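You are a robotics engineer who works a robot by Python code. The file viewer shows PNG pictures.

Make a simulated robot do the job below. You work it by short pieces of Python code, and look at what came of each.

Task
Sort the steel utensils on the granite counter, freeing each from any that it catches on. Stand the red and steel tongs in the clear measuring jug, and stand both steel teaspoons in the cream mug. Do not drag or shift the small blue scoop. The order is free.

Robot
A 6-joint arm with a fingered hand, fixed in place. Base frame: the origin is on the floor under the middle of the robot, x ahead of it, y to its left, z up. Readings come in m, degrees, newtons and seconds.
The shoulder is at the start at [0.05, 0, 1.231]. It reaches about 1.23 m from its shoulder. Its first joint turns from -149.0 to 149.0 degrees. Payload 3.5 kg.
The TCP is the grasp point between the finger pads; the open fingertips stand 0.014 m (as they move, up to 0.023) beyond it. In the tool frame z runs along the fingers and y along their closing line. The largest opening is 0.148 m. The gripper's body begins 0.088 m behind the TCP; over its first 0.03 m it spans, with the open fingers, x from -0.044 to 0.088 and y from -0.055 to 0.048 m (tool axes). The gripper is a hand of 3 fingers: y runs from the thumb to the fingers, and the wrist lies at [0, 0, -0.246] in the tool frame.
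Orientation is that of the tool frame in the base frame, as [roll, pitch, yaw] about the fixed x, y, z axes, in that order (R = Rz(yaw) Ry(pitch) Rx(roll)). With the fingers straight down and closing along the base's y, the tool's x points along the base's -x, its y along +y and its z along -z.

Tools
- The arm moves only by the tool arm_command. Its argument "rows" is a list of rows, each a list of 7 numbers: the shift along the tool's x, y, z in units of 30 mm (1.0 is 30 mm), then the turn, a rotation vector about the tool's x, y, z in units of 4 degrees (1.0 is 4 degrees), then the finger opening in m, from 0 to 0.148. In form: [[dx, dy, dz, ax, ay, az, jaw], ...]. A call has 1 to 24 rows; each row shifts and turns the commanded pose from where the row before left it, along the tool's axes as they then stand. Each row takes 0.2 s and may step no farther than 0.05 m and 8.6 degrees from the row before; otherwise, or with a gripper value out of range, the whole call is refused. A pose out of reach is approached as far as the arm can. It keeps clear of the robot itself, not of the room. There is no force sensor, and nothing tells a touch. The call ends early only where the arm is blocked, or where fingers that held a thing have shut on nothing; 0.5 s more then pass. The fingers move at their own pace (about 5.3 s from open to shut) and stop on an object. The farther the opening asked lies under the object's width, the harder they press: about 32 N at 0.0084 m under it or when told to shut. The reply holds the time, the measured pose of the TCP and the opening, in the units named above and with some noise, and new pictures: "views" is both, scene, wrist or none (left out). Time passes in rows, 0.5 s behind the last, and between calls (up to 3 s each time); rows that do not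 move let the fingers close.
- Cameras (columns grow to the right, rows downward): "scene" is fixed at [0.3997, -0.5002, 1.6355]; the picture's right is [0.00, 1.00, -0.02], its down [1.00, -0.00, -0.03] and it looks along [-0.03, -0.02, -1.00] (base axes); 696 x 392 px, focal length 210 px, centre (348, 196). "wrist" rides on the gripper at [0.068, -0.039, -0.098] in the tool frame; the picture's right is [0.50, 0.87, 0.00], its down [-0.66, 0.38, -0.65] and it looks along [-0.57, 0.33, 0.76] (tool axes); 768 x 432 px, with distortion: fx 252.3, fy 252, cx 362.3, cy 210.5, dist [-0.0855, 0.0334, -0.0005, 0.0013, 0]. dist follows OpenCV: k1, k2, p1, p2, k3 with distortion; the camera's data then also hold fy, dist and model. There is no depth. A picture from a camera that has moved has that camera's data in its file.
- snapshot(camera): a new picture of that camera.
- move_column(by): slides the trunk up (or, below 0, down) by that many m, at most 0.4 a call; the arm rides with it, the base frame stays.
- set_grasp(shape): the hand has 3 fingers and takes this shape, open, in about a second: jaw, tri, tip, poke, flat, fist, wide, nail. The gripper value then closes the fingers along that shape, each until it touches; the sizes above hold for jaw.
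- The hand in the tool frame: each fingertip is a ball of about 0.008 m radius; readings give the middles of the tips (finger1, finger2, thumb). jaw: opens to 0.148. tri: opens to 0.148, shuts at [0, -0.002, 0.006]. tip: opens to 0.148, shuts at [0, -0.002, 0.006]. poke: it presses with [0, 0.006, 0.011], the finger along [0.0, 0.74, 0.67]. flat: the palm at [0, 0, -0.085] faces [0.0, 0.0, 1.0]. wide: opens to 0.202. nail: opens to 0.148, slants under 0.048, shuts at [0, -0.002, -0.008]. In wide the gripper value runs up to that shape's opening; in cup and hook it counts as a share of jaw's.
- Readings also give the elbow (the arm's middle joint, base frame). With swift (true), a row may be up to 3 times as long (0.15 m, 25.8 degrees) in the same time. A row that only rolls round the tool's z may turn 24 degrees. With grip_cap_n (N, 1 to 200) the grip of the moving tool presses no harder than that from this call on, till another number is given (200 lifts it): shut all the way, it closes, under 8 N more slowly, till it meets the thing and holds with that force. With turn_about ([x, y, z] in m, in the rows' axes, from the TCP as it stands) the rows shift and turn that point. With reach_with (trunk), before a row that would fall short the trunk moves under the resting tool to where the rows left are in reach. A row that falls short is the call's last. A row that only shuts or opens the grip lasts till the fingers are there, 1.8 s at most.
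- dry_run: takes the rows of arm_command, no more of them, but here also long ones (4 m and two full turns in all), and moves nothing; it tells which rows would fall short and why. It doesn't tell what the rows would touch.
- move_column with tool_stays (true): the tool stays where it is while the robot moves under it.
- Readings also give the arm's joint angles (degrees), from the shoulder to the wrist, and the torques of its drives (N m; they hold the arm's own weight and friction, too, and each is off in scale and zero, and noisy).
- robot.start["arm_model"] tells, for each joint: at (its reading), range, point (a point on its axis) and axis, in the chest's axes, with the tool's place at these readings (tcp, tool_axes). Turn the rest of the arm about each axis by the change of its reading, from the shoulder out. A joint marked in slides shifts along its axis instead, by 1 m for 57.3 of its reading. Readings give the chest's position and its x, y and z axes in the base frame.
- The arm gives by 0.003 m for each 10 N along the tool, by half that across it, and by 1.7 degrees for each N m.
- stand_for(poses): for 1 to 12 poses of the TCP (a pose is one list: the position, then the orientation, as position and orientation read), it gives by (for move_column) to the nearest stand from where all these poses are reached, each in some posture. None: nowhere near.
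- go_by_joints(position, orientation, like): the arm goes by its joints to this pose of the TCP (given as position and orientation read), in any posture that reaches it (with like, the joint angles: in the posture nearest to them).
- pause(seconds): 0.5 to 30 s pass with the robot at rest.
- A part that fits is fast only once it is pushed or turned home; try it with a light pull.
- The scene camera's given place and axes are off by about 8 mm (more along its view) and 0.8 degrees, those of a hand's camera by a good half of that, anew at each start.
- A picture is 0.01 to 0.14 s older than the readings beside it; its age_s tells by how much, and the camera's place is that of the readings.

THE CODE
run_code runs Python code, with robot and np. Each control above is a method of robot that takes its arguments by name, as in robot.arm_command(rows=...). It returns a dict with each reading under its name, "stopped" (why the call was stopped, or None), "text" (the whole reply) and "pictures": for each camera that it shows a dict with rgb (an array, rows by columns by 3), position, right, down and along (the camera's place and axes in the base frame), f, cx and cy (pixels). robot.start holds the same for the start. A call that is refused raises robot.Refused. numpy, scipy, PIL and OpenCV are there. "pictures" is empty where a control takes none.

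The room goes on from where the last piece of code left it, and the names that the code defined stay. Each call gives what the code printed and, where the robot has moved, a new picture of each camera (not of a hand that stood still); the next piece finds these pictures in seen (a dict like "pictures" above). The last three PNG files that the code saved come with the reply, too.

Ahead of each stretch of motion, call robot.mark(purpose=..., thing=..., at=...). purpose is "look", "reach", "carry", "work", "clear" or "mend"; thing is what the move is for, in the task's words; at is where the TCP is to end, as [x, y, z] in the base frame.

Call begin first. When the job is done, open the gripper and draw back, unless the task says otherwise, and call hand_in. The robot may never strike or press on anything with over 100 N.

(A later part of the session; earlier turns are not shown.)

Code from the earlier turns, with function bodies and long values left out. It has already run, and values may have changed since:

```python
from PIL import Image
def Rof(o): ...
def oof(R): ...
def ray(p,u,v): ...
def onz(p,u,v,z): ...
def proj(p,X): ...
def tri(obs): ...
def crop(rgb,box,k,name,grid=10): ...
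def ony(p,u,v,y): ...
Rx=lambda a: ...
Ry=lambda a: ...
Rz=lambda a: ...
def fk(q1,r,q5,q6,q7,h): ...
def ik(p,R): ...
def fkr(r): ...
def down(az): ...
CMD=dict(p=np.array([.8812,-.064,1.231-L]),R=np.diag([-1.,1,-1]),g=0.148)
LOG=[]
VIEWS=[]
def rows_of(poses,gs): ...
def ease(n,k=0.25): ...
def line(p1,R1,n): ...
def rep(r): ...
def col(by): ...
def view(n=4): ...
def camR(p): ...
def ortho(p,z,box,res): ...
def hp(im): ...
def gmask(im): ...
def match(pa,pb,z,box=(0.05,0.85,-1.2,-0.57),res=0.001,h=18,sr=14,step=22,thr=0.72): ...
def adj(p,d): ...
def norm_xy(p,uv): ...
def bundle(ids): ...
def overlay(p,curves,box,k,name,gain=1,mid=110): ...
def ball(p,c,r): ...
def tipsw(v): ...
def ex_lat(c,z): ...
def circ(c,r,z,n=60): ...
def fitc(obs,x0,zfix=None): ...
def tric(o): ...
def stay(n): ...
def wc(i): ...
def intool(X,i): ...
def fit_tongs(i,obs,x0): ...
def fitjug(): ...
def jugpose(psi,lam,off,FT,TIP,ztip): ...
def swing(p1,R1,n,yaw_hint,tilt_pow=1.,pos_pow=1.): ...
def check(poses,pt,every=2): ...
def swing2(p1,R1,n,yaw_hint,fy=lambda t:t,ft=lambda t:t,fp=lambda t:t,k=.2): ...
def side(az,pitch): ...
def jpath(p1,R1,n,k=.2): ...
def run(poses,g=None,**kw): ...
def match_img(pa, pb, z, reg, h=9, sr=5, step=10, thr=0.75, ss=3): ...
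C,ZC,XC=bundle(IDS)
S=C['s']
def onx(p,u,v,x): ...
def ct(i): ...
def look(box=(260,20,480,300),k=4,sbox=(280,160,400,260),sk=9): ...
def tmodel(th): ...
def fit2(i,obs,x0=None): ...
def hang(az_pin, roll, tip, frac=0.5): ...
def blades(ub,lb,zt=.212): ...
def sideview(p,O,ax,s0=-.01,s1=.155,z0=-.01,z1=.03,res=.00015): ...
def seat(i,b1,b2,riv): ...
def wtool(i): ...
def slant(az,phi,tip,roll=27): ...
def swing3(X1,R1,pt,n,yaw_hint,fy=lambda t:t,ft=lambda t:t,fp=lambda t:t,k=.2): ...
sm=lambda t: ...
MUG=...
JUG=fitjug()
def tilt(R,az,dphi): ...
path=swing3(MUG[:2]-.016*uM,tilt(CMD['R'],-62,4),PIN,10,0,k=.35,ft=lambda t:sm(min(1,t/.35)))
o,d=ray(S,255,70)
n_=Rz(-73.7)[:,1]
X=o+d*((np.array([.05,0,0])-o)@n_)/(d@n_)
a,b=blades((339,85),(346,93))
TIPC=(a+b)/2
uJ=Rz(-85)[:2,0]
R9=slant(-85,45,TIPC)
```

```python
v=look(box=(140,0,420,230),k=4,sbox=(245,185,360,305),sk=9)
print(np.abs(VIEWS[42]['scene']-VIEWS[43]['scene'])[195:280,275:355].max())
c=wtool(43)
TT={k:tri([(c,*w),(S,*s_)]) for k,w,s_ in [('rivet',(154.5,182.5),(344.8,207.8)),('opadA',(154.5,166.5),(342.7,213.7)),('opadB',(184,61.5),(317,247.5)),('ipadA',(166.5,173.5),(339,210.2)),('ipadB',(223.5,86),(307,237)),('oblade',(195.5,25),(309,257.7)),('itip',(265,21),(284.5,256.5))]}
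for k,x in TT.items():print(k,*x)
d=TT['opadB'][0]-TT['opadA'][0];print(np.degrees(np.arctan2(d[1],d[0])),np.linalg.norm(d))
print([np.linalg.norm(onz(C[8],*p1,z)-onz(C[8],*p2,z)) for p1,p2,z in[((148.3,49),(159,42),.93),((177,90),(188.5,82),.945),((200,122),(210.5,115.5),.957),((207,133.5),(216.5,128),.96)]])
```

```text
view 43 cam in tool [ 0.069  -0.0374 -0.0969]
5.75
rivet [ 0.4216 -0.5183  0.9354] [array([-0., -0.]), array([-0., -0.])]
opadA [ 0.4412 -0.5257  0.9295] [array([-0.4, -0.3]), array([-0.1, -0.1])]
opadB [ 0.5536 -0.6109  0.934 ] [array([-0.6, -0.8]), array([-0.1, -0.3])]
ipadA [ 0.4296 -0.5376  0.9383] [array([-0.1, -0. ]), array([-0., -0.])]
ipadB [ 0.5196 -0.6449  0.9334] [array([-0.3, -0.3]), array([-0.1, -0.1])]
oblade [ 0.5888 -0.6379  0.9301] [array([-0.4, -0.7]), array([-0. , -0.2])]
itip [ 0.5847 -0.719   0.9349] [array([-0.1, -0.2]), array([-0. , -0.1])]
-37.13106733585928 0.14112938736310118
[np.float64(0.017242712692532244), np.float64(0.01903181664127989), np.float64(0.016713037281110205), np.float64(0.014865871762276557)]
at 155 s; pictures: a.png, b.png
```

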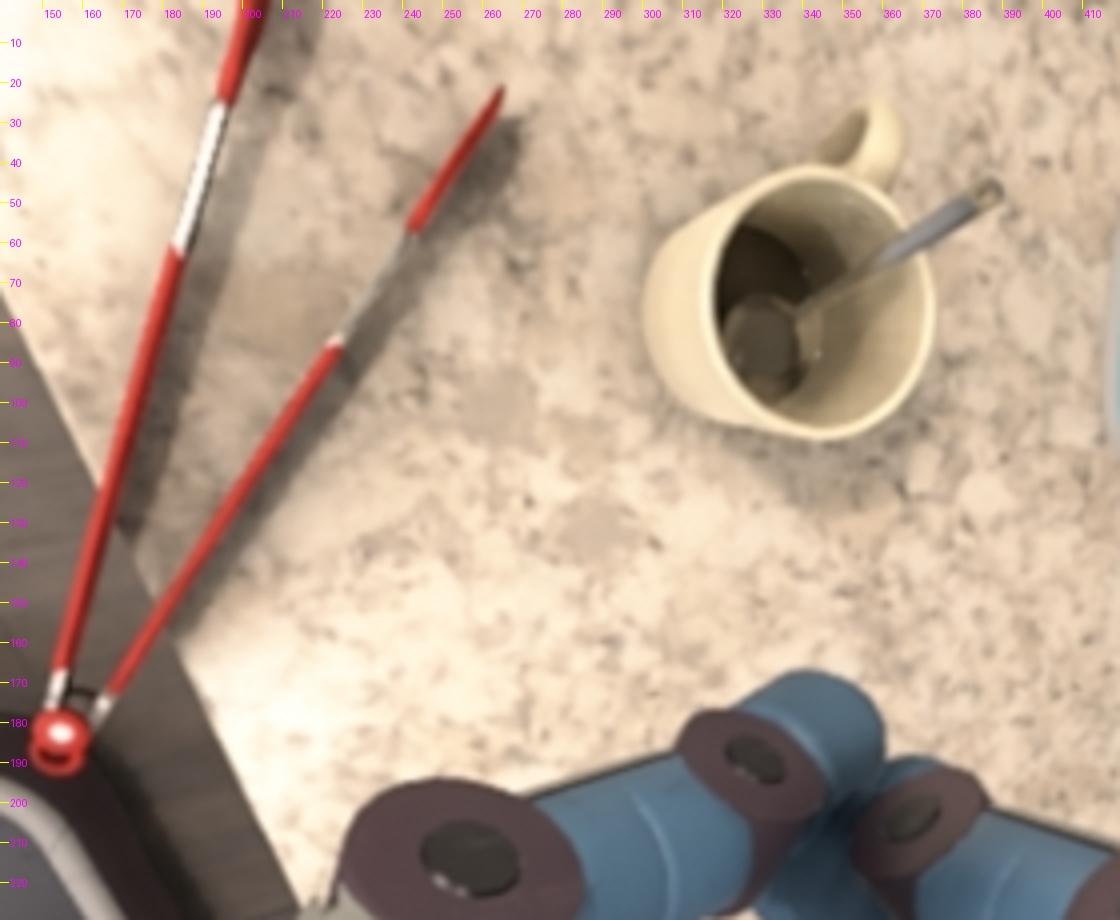

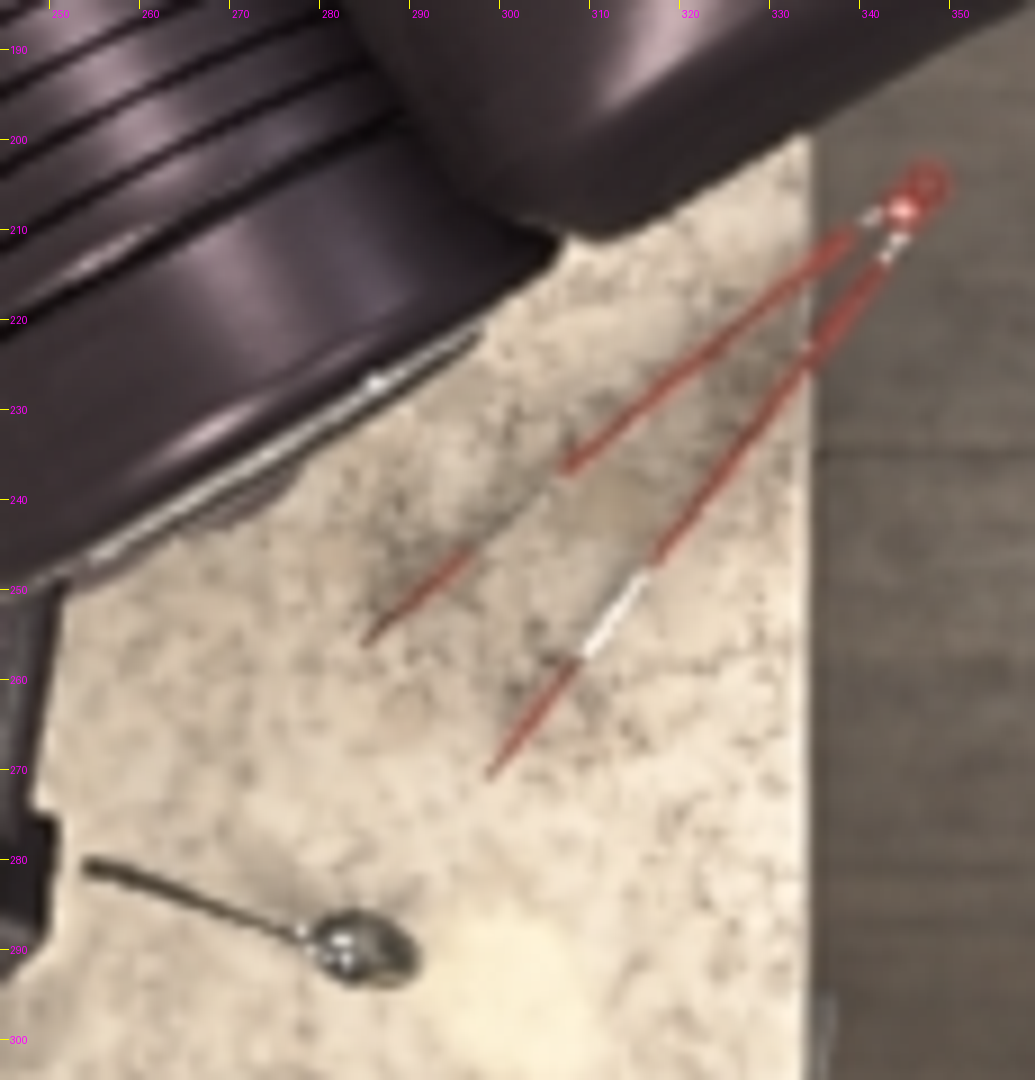

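```python
RK=down(-37.1);PK=np.array([.5353,-.597,.9275])+.002*RK[:,1]
robot.mark(purpose='mend',thing='red and steel tongs',at=PK.round(3).tolist())
r=run(line(PK,RK,11),g=0.042,grip_cap_n=8)
col(PK[2]+.05-CMD['p'][2])
v=look(box=(200,0,560,330),k=3,sbox=(245,185,360,305),sk=9)
```

```text
t 158.1 stop None pos [0.534, -0.5986, 1.2031] err mm [-0.1 -0.  -0.8] deg [ 0.  -0.1 -0.1] gap 0.0415 
 q [51.1, 0.0, 9.1, 9.8, 0.1, -90.0, 76.0] tq [0.4, -0.01, 0.16, -0.19, 0.11, 0.06, 0.04] h 1.4488 tips [[0.0256, 0.0139, 0.0063], [-0.0246, 0.0138, 0.0061], [0.0005, -0.0289, 0.0063]]
t 161.1 stop None pos [0.5345, -0.5991, 0.9776] err mm [ 0.4 -0.5  0.1] deg [ 0.  -0.1 -0.1] gap 0.0415 
 q [51.1, 0.0, 9.1, 9.8, 0.1, -89.9, 76.0] tq [0.08, -0.03, 0.0, 0.16, 0.02, 0.01, 0.0] h 1.2224 tips [[0.0256, 0.0139, 0.0063], [-0.0246, 0.0138, 0.0061], [0.0005, -0.0289, 0.0063]]
view 44 cam in tool [ 0.0696 -0.0377 -0.0974]
at 161 s; pictures: scene, wrist, a.png, b.png
```

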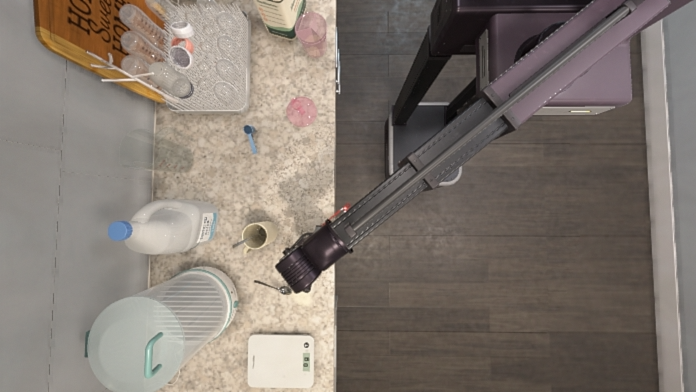

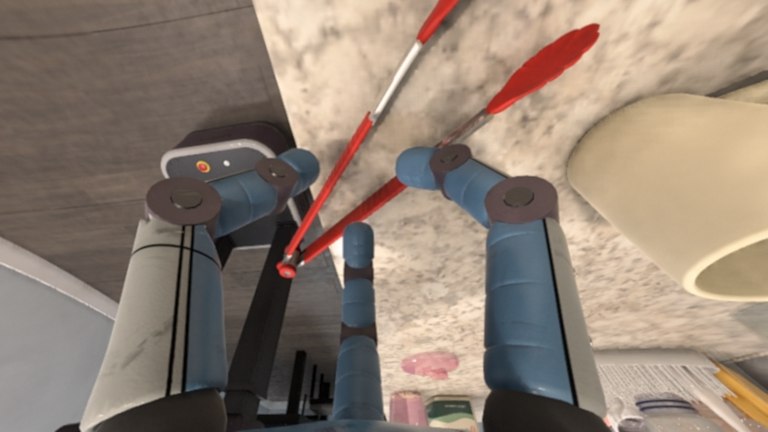

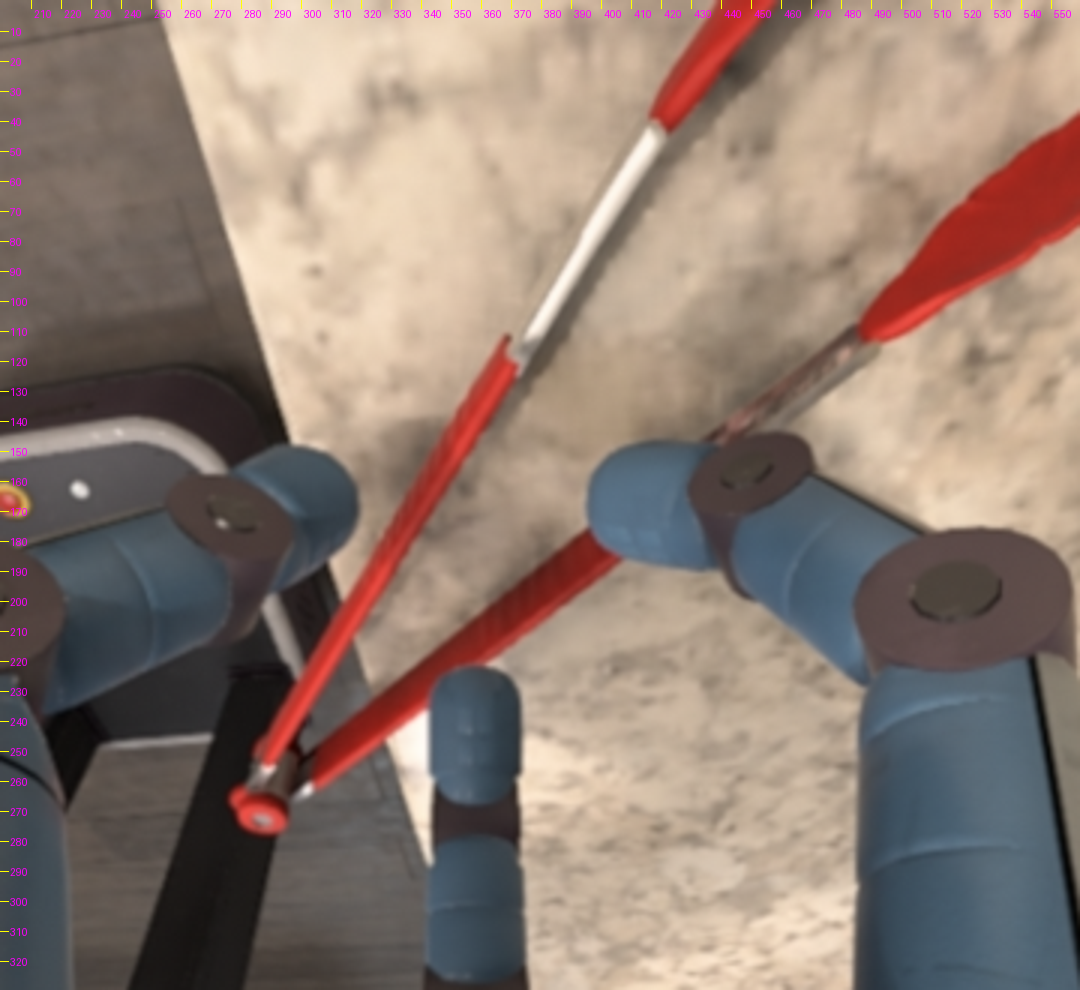

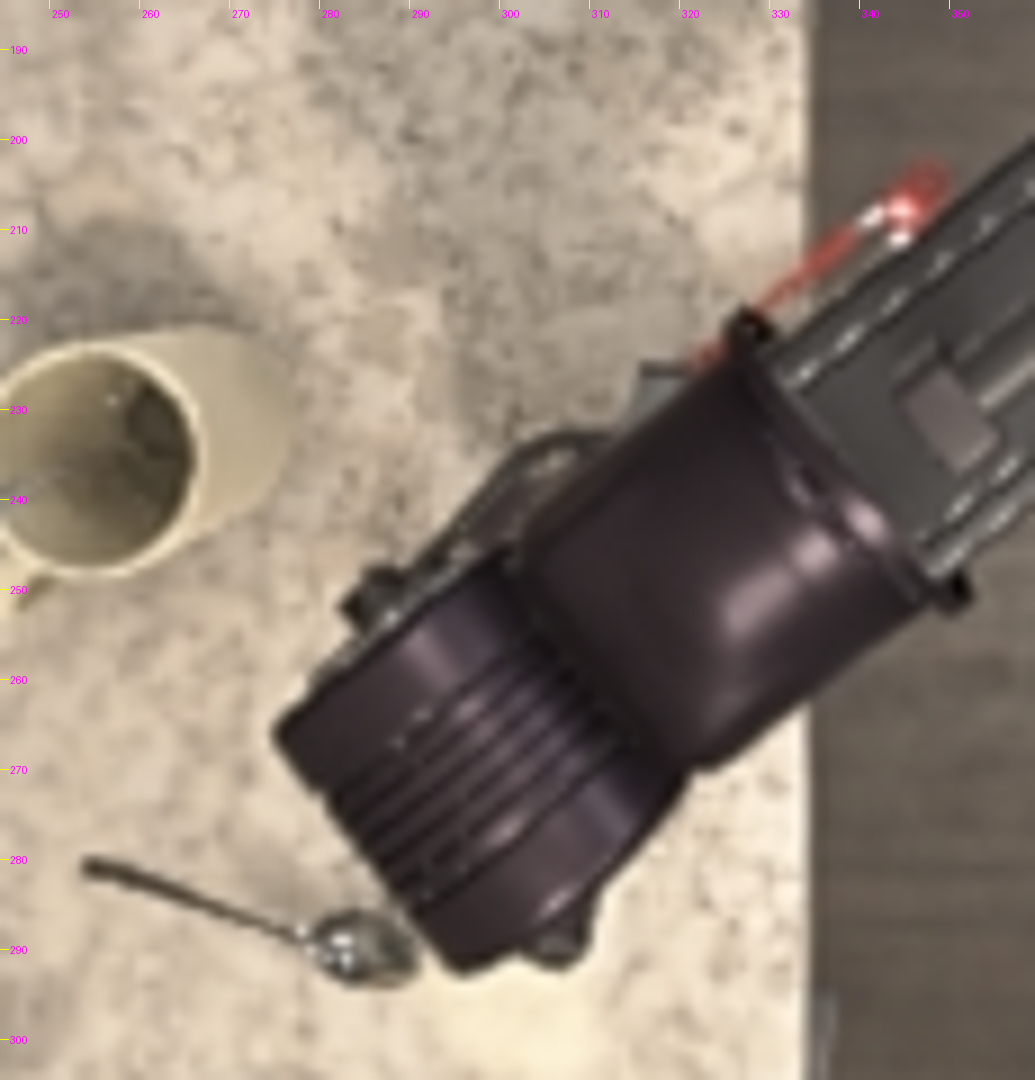

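```python
c4=wtool(44)
for k,o in dict(padBtop=[(c4,370.5,122),(c,184,61.5)],blade=[(c4,419,41),(c,195.5,25)],padAtop=[(c4,289,255),(c,154.5,166.5),(S,342.7,213.7)],rivet=[(c4,286.5,272.5),(c,154.5,182.5),(S,344.8,207.8)],ibl=[(c4,490,112),(c,242.5,57)]).items():
    X,e=tri(o);print(k,X,intool(X,44),e)
for uv,z in[((368.5,111),.9145),((370.5,122),.9295),((330,186),.922),((310,219),.921)]:print(uv,intool(onz(c4,*uv,z),44))
# inner arm's side view for its height
i0,i1=TT['ipadA'][0],TT['ipadB'][0];axi=(i1-i0)*[1,1,0];axi/=np.linalg.norm(axi)
Image.fromarray(np.clip(sideview(c4,i0,axi,-.04,.26,-.01,.04,.00025),0,255).astype(np.uint8)).save('a.png')
```

```text
padBtop [ 0.5531 -0.6101  0.9294] [ 0.0214 -0.0024  0.0483] [array([ 1. , -0.3]), array([-0.5,  0.2])]
blade [ 0.5894 -0.6379  0.9233] [ 0.0671 -0.0022  0.0544] [array([-0.1,  0.1]), array([ 0., -0.])]
padAtop [ 0.4412 -0.5252  0.9276] [-0.119  -0.0024  0.0498] [array([0.7, 0.3]), array([-0.5, -0.6]), array([ 0.1, -0.1])]
rivet [ 0.4215 -0.5175  0.9321] [-0.1394  0.0033  0.0452] [array([0.9, 0.5]), array([-0.1, -0.5]), array([ 0.3, -0. ])]
ibl [ 0.5494 -0.6796  0.9251] [0.0605 0.0553 0.0525] [array([ 0.2, -0.1]), array([-0. ,  0.1])]
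(368.5, 111) [ 0.0216 -0.004   0.0631]
(370.5, 122) [ 0.021  -0.0028  0.0481]
(330, 186) [-0.0362 -0.0019  0.0555]
(310, 219) [-0.0746 -0.0018  0.0565]
at 161 s; pictures: a.png
```

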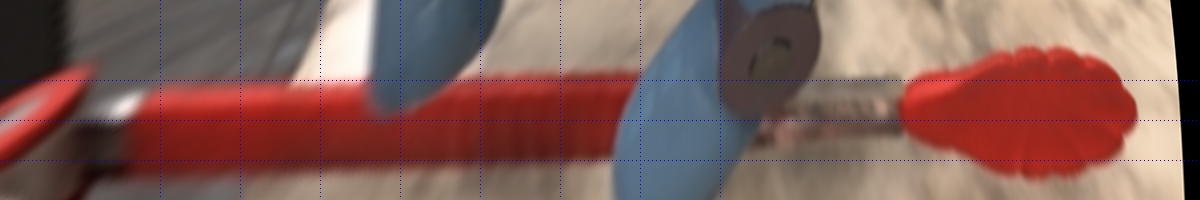

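```python
col(-0.0505)
v=view();C[len(VIEWS)-1]=wc(len(VIEWS)-1);crop(v['rgb'],(200,0,560,330),3,'c.png',20)
r=run(stay(4),g=0.0,grip_cap_n=7.5)
v=look(box=(200,0,560,330),k=3,sbox=None)
```

```text
t 162.1 stop None pos [0.5339, -0.5992, 0.9263] err mm [-0.2 -0.6 -0.7] deg [ 0.  -0.1 -0.1] gap 0.0415 
 q [51.1, 0.0, 9.1, 9.8, 0.1, -89.9, 76.0] tq [-0.11, -0.02, 0.23, 0.16, -0.11, -0.06, 0.03] h 1.1713 tips [[0.0256, 0.0139, 0.0063], [-0.0246, 0.0138, 0.0061], [0.0005, -0.0289, 0.0063]]
view 45 cam in tool [ 0.0692 -0.0374 -0.0973]
t 164.9 stop None pos [0.5339, -0.5991, 0.9266] err mm [-0.2 -0.5 -0.4] deg [ 0.  -0.1 -0.1] gap 0.0067 
 q [51.1, 0.0, 9.1, 9.8, 0.1, -89.9, 76.0] tq [-0.12, -0.01, 0.14, 0.14, 0.08, 0.06, 0.01] h 1.1716 tips [[0.0061, 0.003, 0.0047], [-0.0067, 0.004, 0.0041], [-0.0001, -0.0117, 0.0042]]
view 46 cam in tool [ 0.069  -0.0374 -0.0976]
at 165 s; pictures: scene, wrist, c.png, a.png
```

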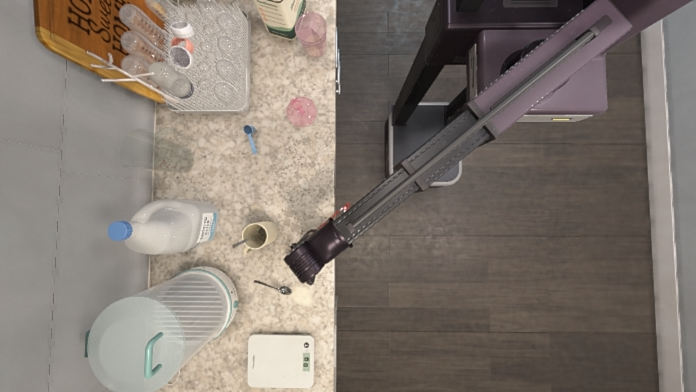

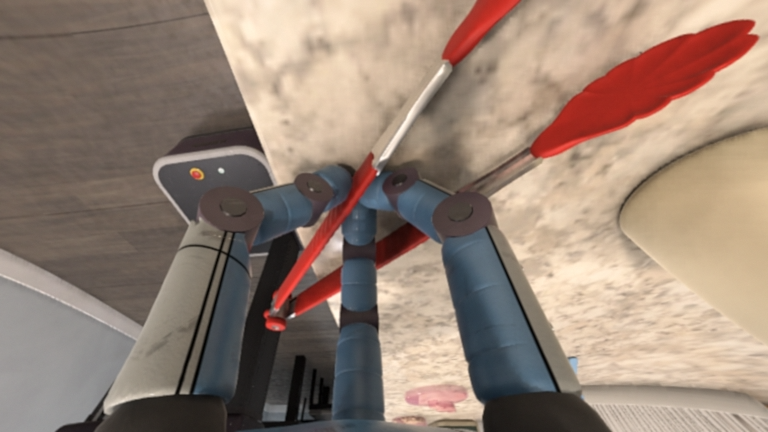

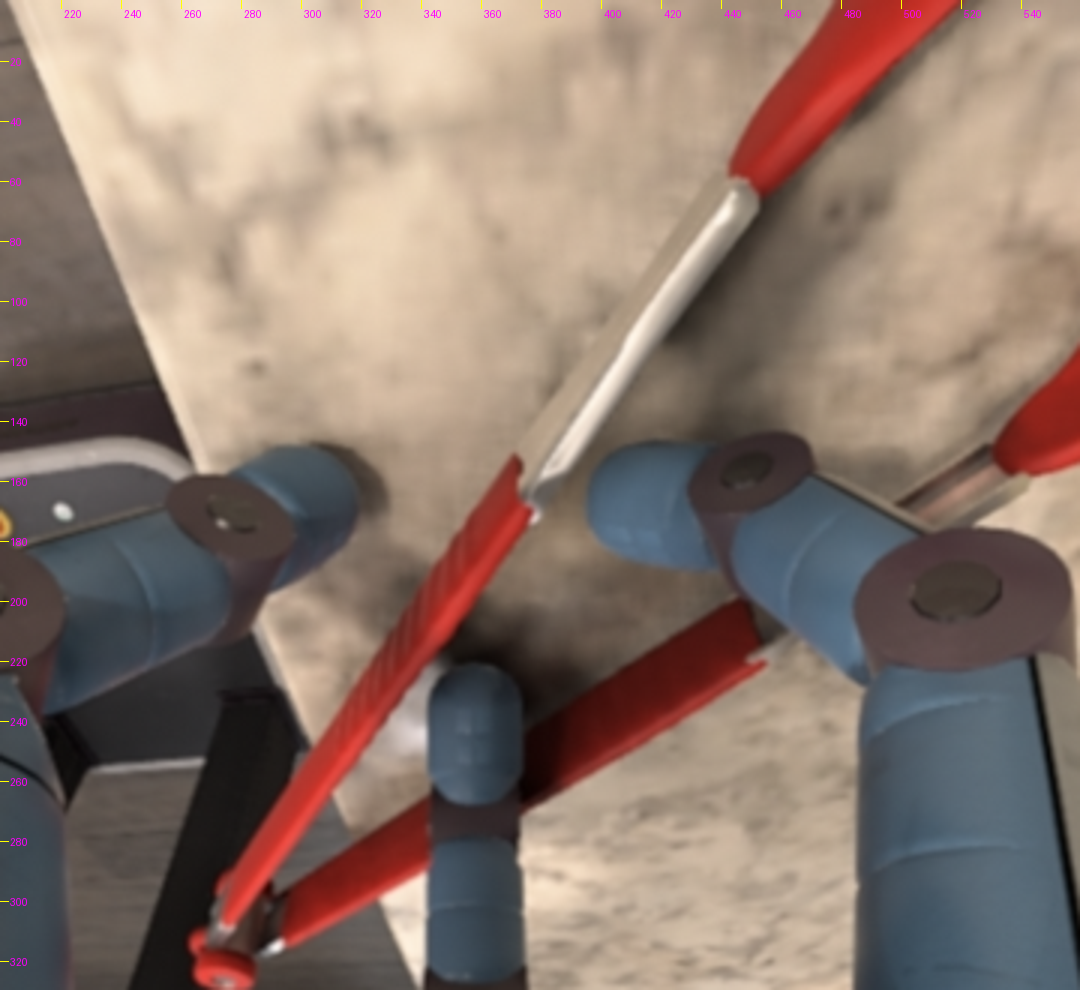

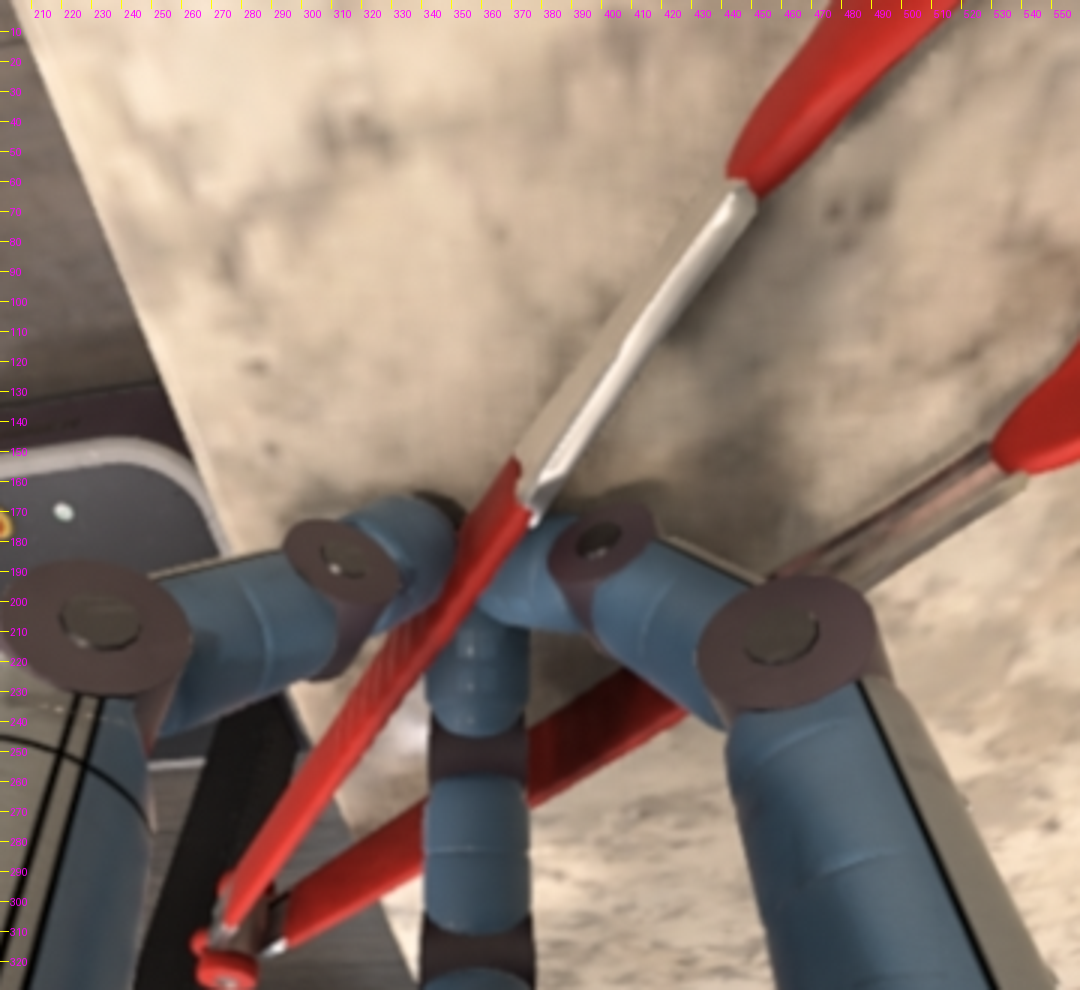

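```python
robot.mark(purpose='carry',thing='red and steel tongs',at=[.29,-1.10,1.09])
col(0.025)
v=look(box=(200,0,560,330),k=3,sbox=(245,185,360,305),sk=9)
```

```text
t 165.8 stop None pos [0.5344, -0.5993, 0.9512] err mm [ 0.3 -0.7 -0.8] deg [ 0.  -0.1 -0.1] gap 0.0067 
 q [51.1, 0.0, 9.1, 9.8, 0.1, -89.9, 76.0] tq [0.11, -0.03, 0.3, 0.24, 0.01, 0.01, 0.0] h 1.1978 tips [[0.0061, 0.003, 0.0047], [-0.006, 0.0052, 0.0049], [-0.0001, -0.0117, 0.0042]]
view 47 cam in tool [ 0.0698 -0.0369 -0.0985]
at 166 s; pictures: scene, wrist, a.png, b.png
```

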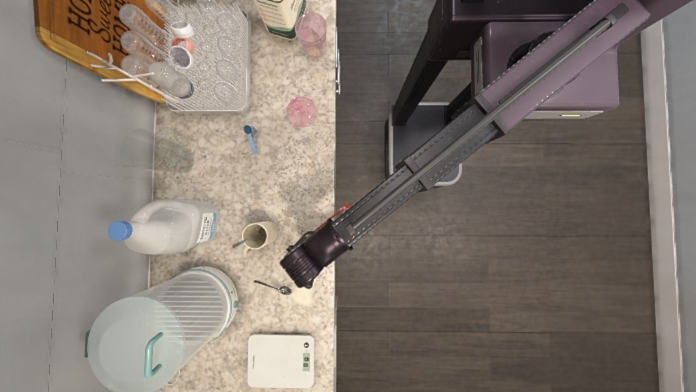

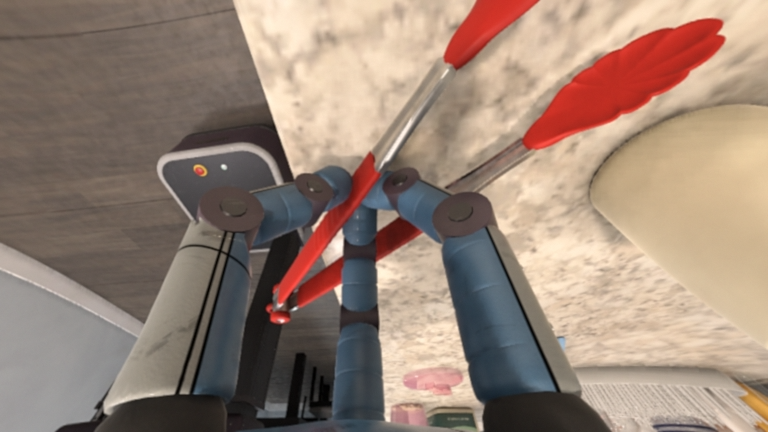

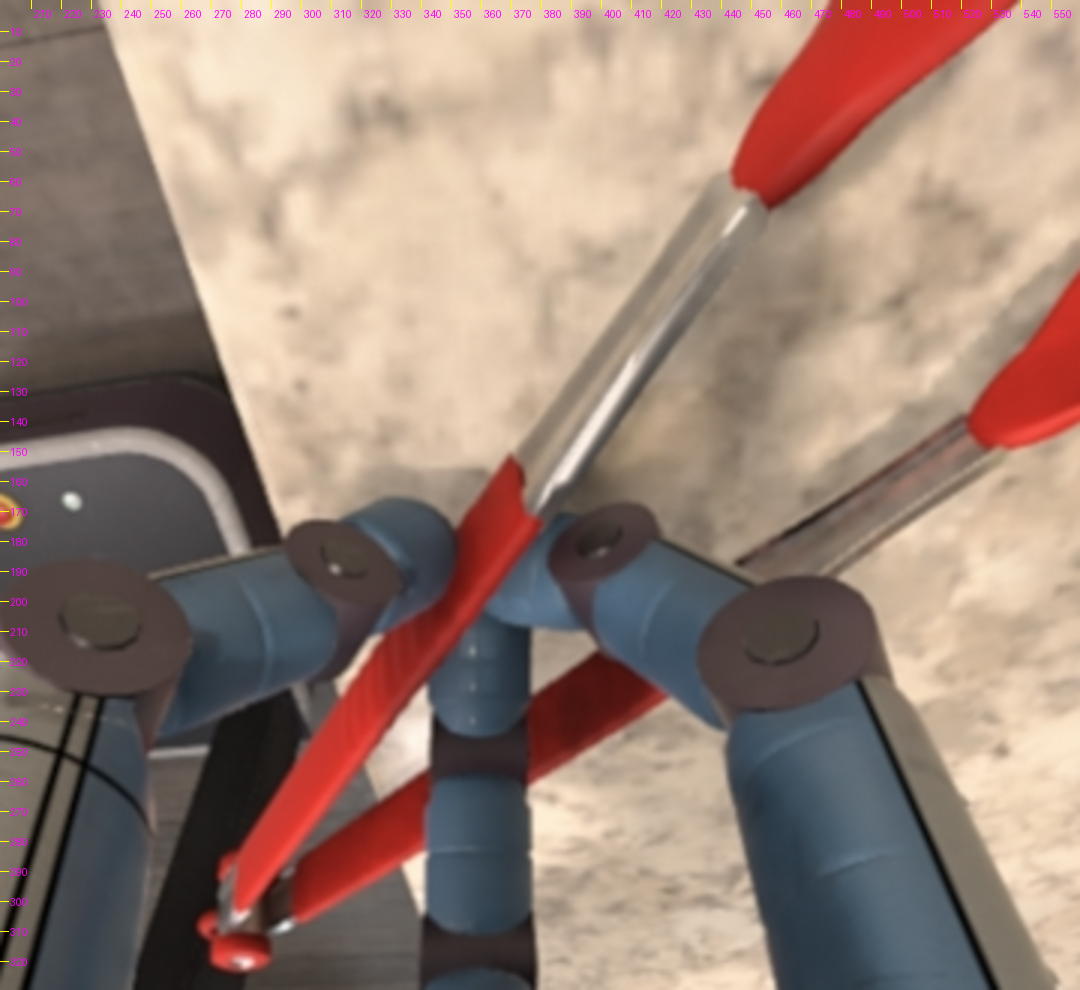

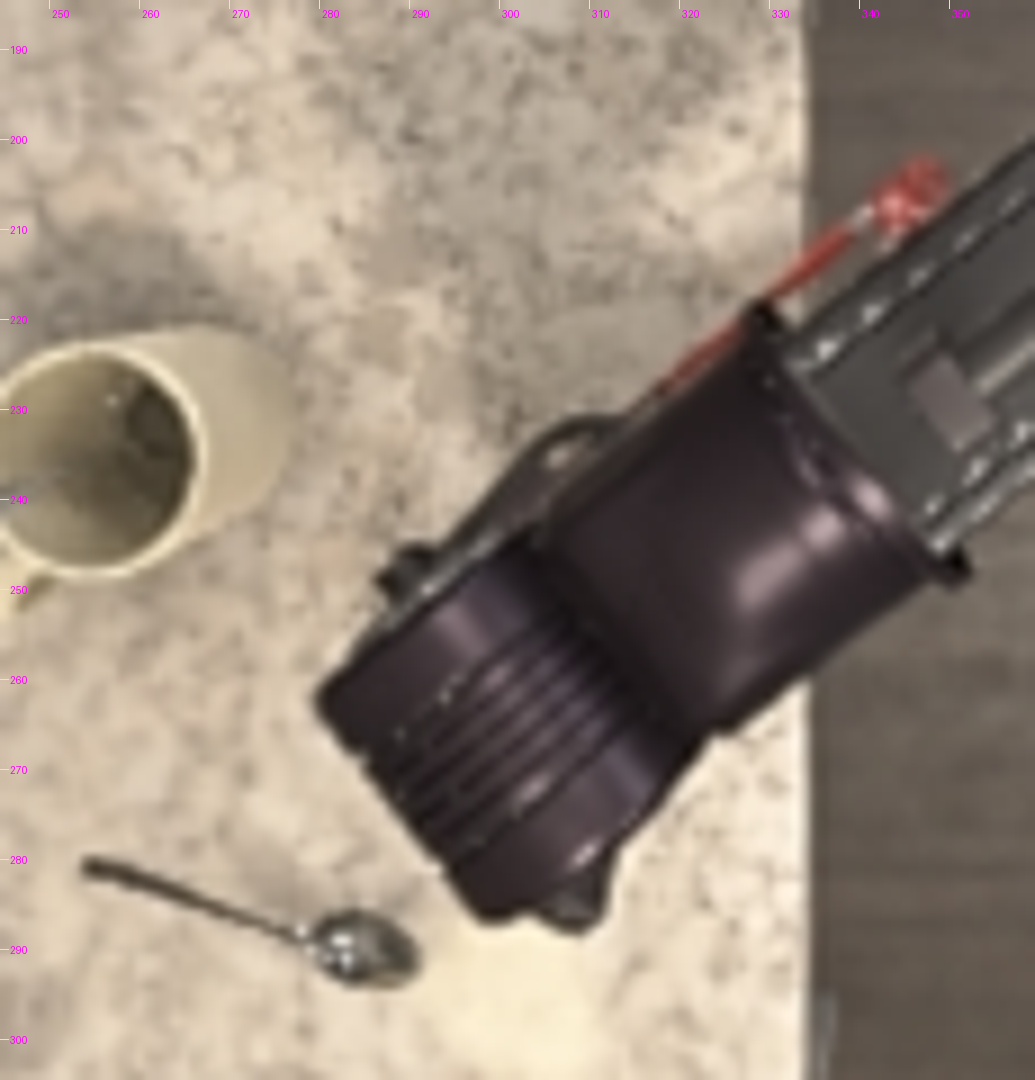

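```python
p0=CMD['p'].copy();path=[]
for t in ease(16,.25):
    w=sm(min(1,max(0,(t-.6)/.4)));path.append((np.array([p0[0]+(.32-p0[0])*t,p0[1]+(-.68-p0[1])*w,p0[2]]),down(-37.1-18*w)))
print([round(np.linalg.norm((p+R@[.118,.07,.02])[:2]-MUG[:2])-.04,3) for p,R in path],[round(np.linalg.norm((p+R@[.122,0,0])[:2]-MUG[:2])-.04,3) for p,R in path])
r=run(path)
col(0.085)
v=look(box=(200,0,560,330),k=3,sbox=(200,130,360,250),sk=7)
```

```text
[np.float64(0.061), np.float64(0.056), np.float64(0.048), np.float64(0.038), np.float64(0.029), np.float64(0.024), np.float64(0.024), np.float64(0.029), np.float64(0.037), np.float64(0.046), np.float64(0.058), np.float64(0.084), np.float64(0.11), np.float64(0.127), np.float64(0.135), np.float64(0.137)] [np.float64(0.13), np.float64(0.125), np.float64(0.118), np.float64(0.108), np.float64(0.097), np.float64(0.089), np.float64(0.082), np.float64(0.078), np.float64(0.077), np.float64(0.07), np.float64(0.052), np.float64(0.044), np.float64(0.054), np.float64(0.066), np.float64(0.074), np.float64(0.076)]
t 169.5 stop None pos [0.3205, -0.6808, 0.9525] err mm [ 0.5 -0.8  0.5] deg [-0.  -0.1  0.1] gap 0.0062 
 q [68.4, 0.0, 8.1, 8.7, 0.2, -90.0, 76.6] tq [0.35, -0.04, -0.17, -0.22, -0.03, 0.02, -0.03] h 1.198 tips [[0.0061, 0.0041, 0.0067], [-0.0057, 0.0036, 0.0051], [-0.0001, -0.0117, 0.0042]]
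t 170.9 stop None pos [0.3201, -0.6804, 1.0368] err mm [ 0.1 -0.4 -0.2] deg [-0.1 -0.1  0.1] gap 0.0062 
 q [68.4, 0.0, 8.1, 8.7, 0.1, -90.0, 76.6] tq [-0.5, -0.04, -0.1, -0.11, -0.01, 0.03, 0.02] h 1.2833 tips [[0.0062, 0.0037, 0.0051], [-0.0057, 0.0036, 0.0051], [-0.0001, -0.0117, 0.0042]]
view 48 cam in tool [ 0.0691 -0.0376 -0.0989]
at 171 s; pictures: scene, wrist, a.png, b.png
```

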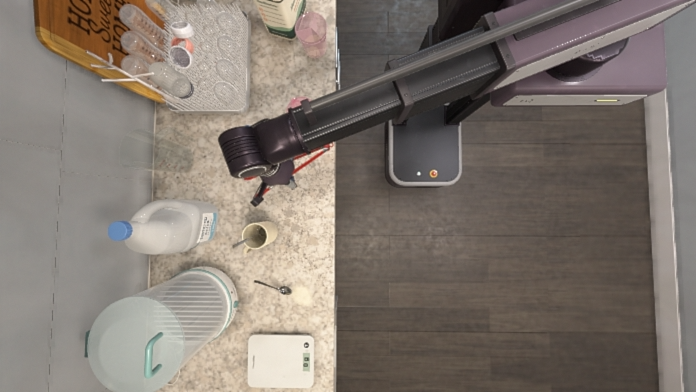

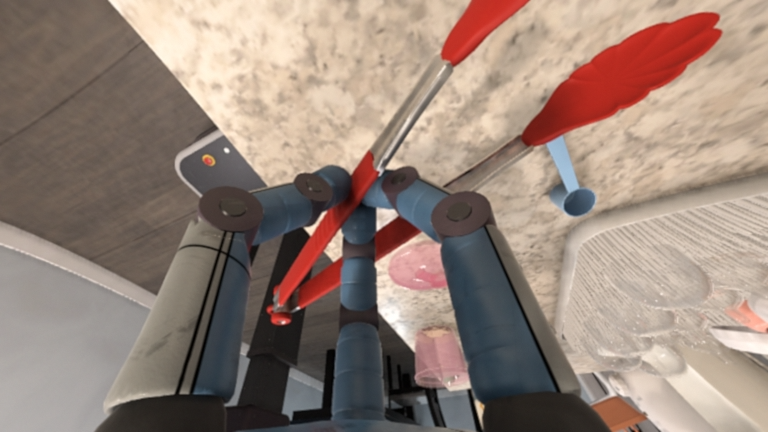

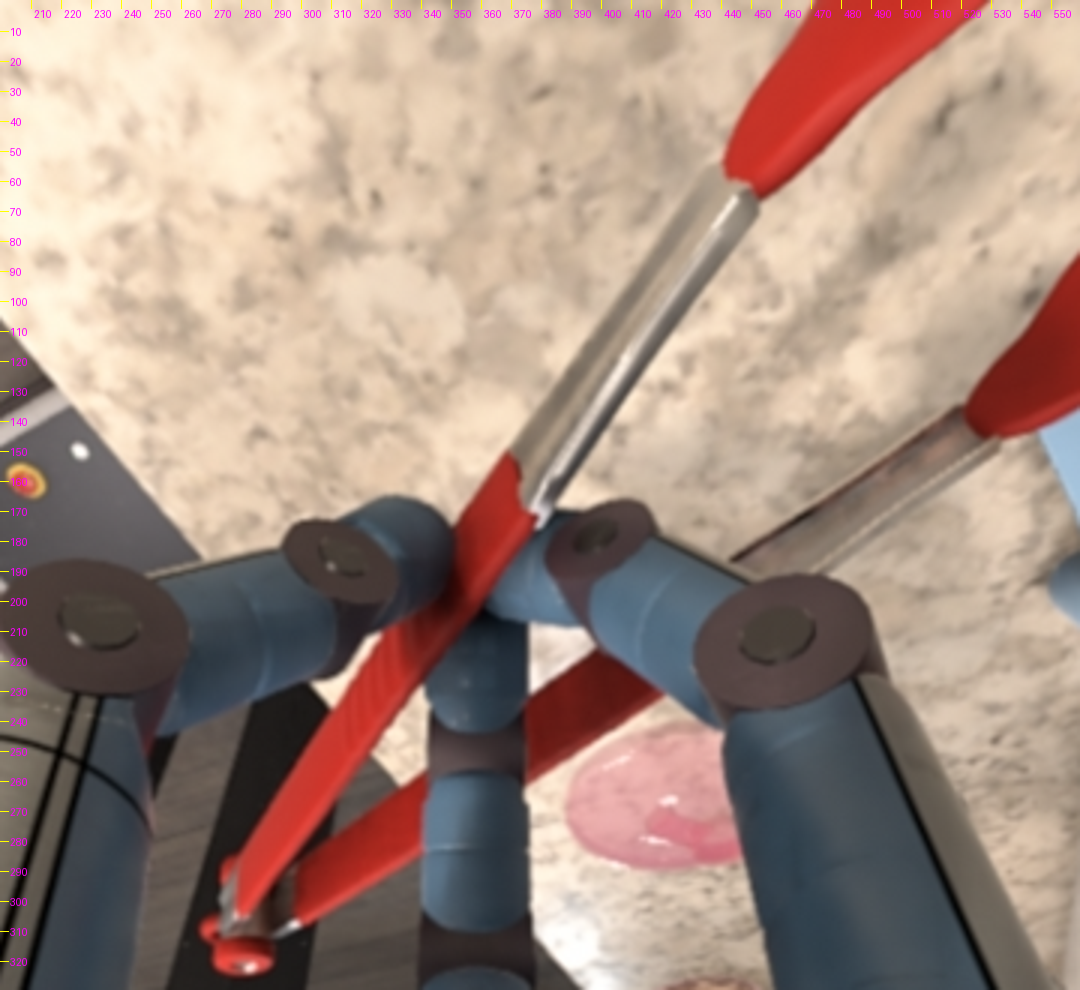

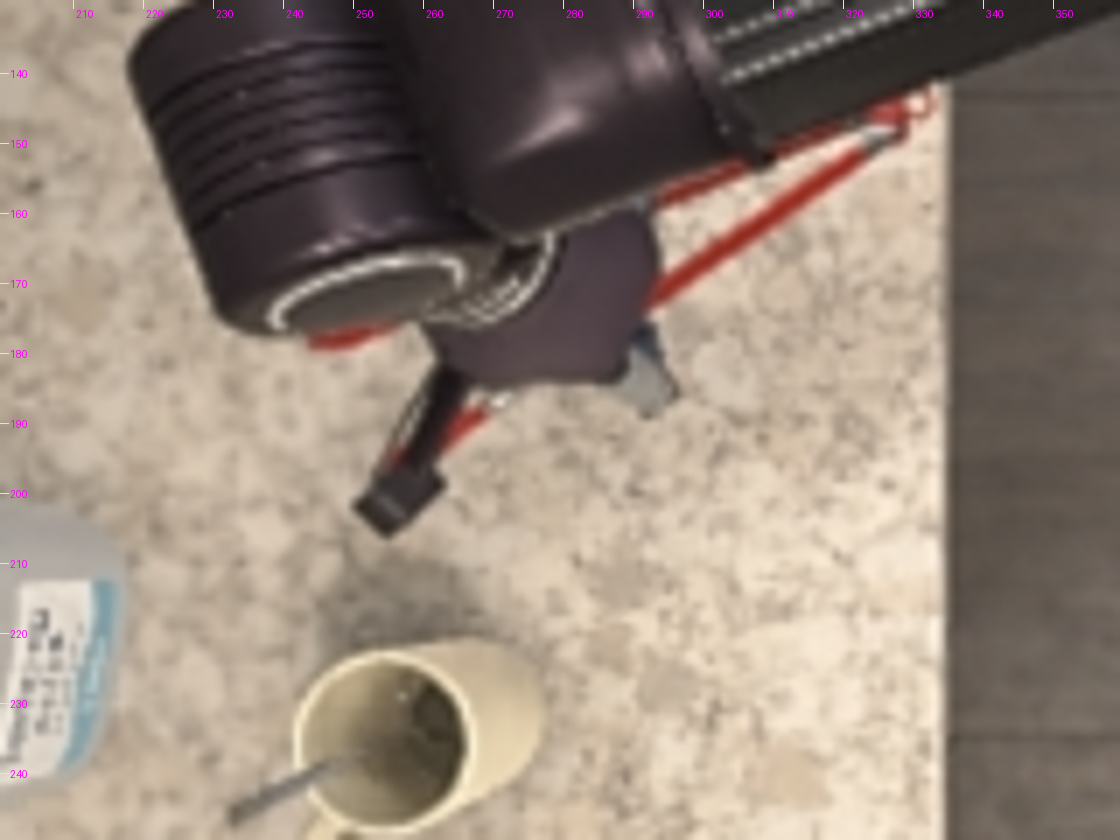

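```python
v=look(box=(0,0,768,432),k=2,sbox=(140,100,400,320),sk=5)
print(LOG[-1]['text'])
```

```text
view 49 cam in tool [ 0.0691 -0.0376 -0.0989]
t: 170.9
position: [0.3201, -0.6804, 1.0368]
orientation: [-180.0, -0.1, -55.0]
finger_gap: 0.0062
shape: jaw
fingertips: [[0.0062, 0.0037, 0.0051], [-0.0057, 0.0036, 0.0051], [-0.0001, -0.0117, 0.0042]]
joint angles: [68.4, 0.0, 8.1, 8.7, 0.1, -90.0, 76.6]
joint torques: [-0.5, -0.04, -0.1, -0.11, -0.01, 0.03, 0.02]
elbow: [0.2847, -0.5889, 1.2848]
trunk travel left (down, up): [-0.797, 0.173]
chest position: [0.0006, 0.0003, 1.2833]
chest axes: [[1.0, 0.0, 0.0], [0.0, 1.0, 0.0001], [0.0, -0.0001, 1.0]]
at 171 s; pictures: a.png, b.png
```

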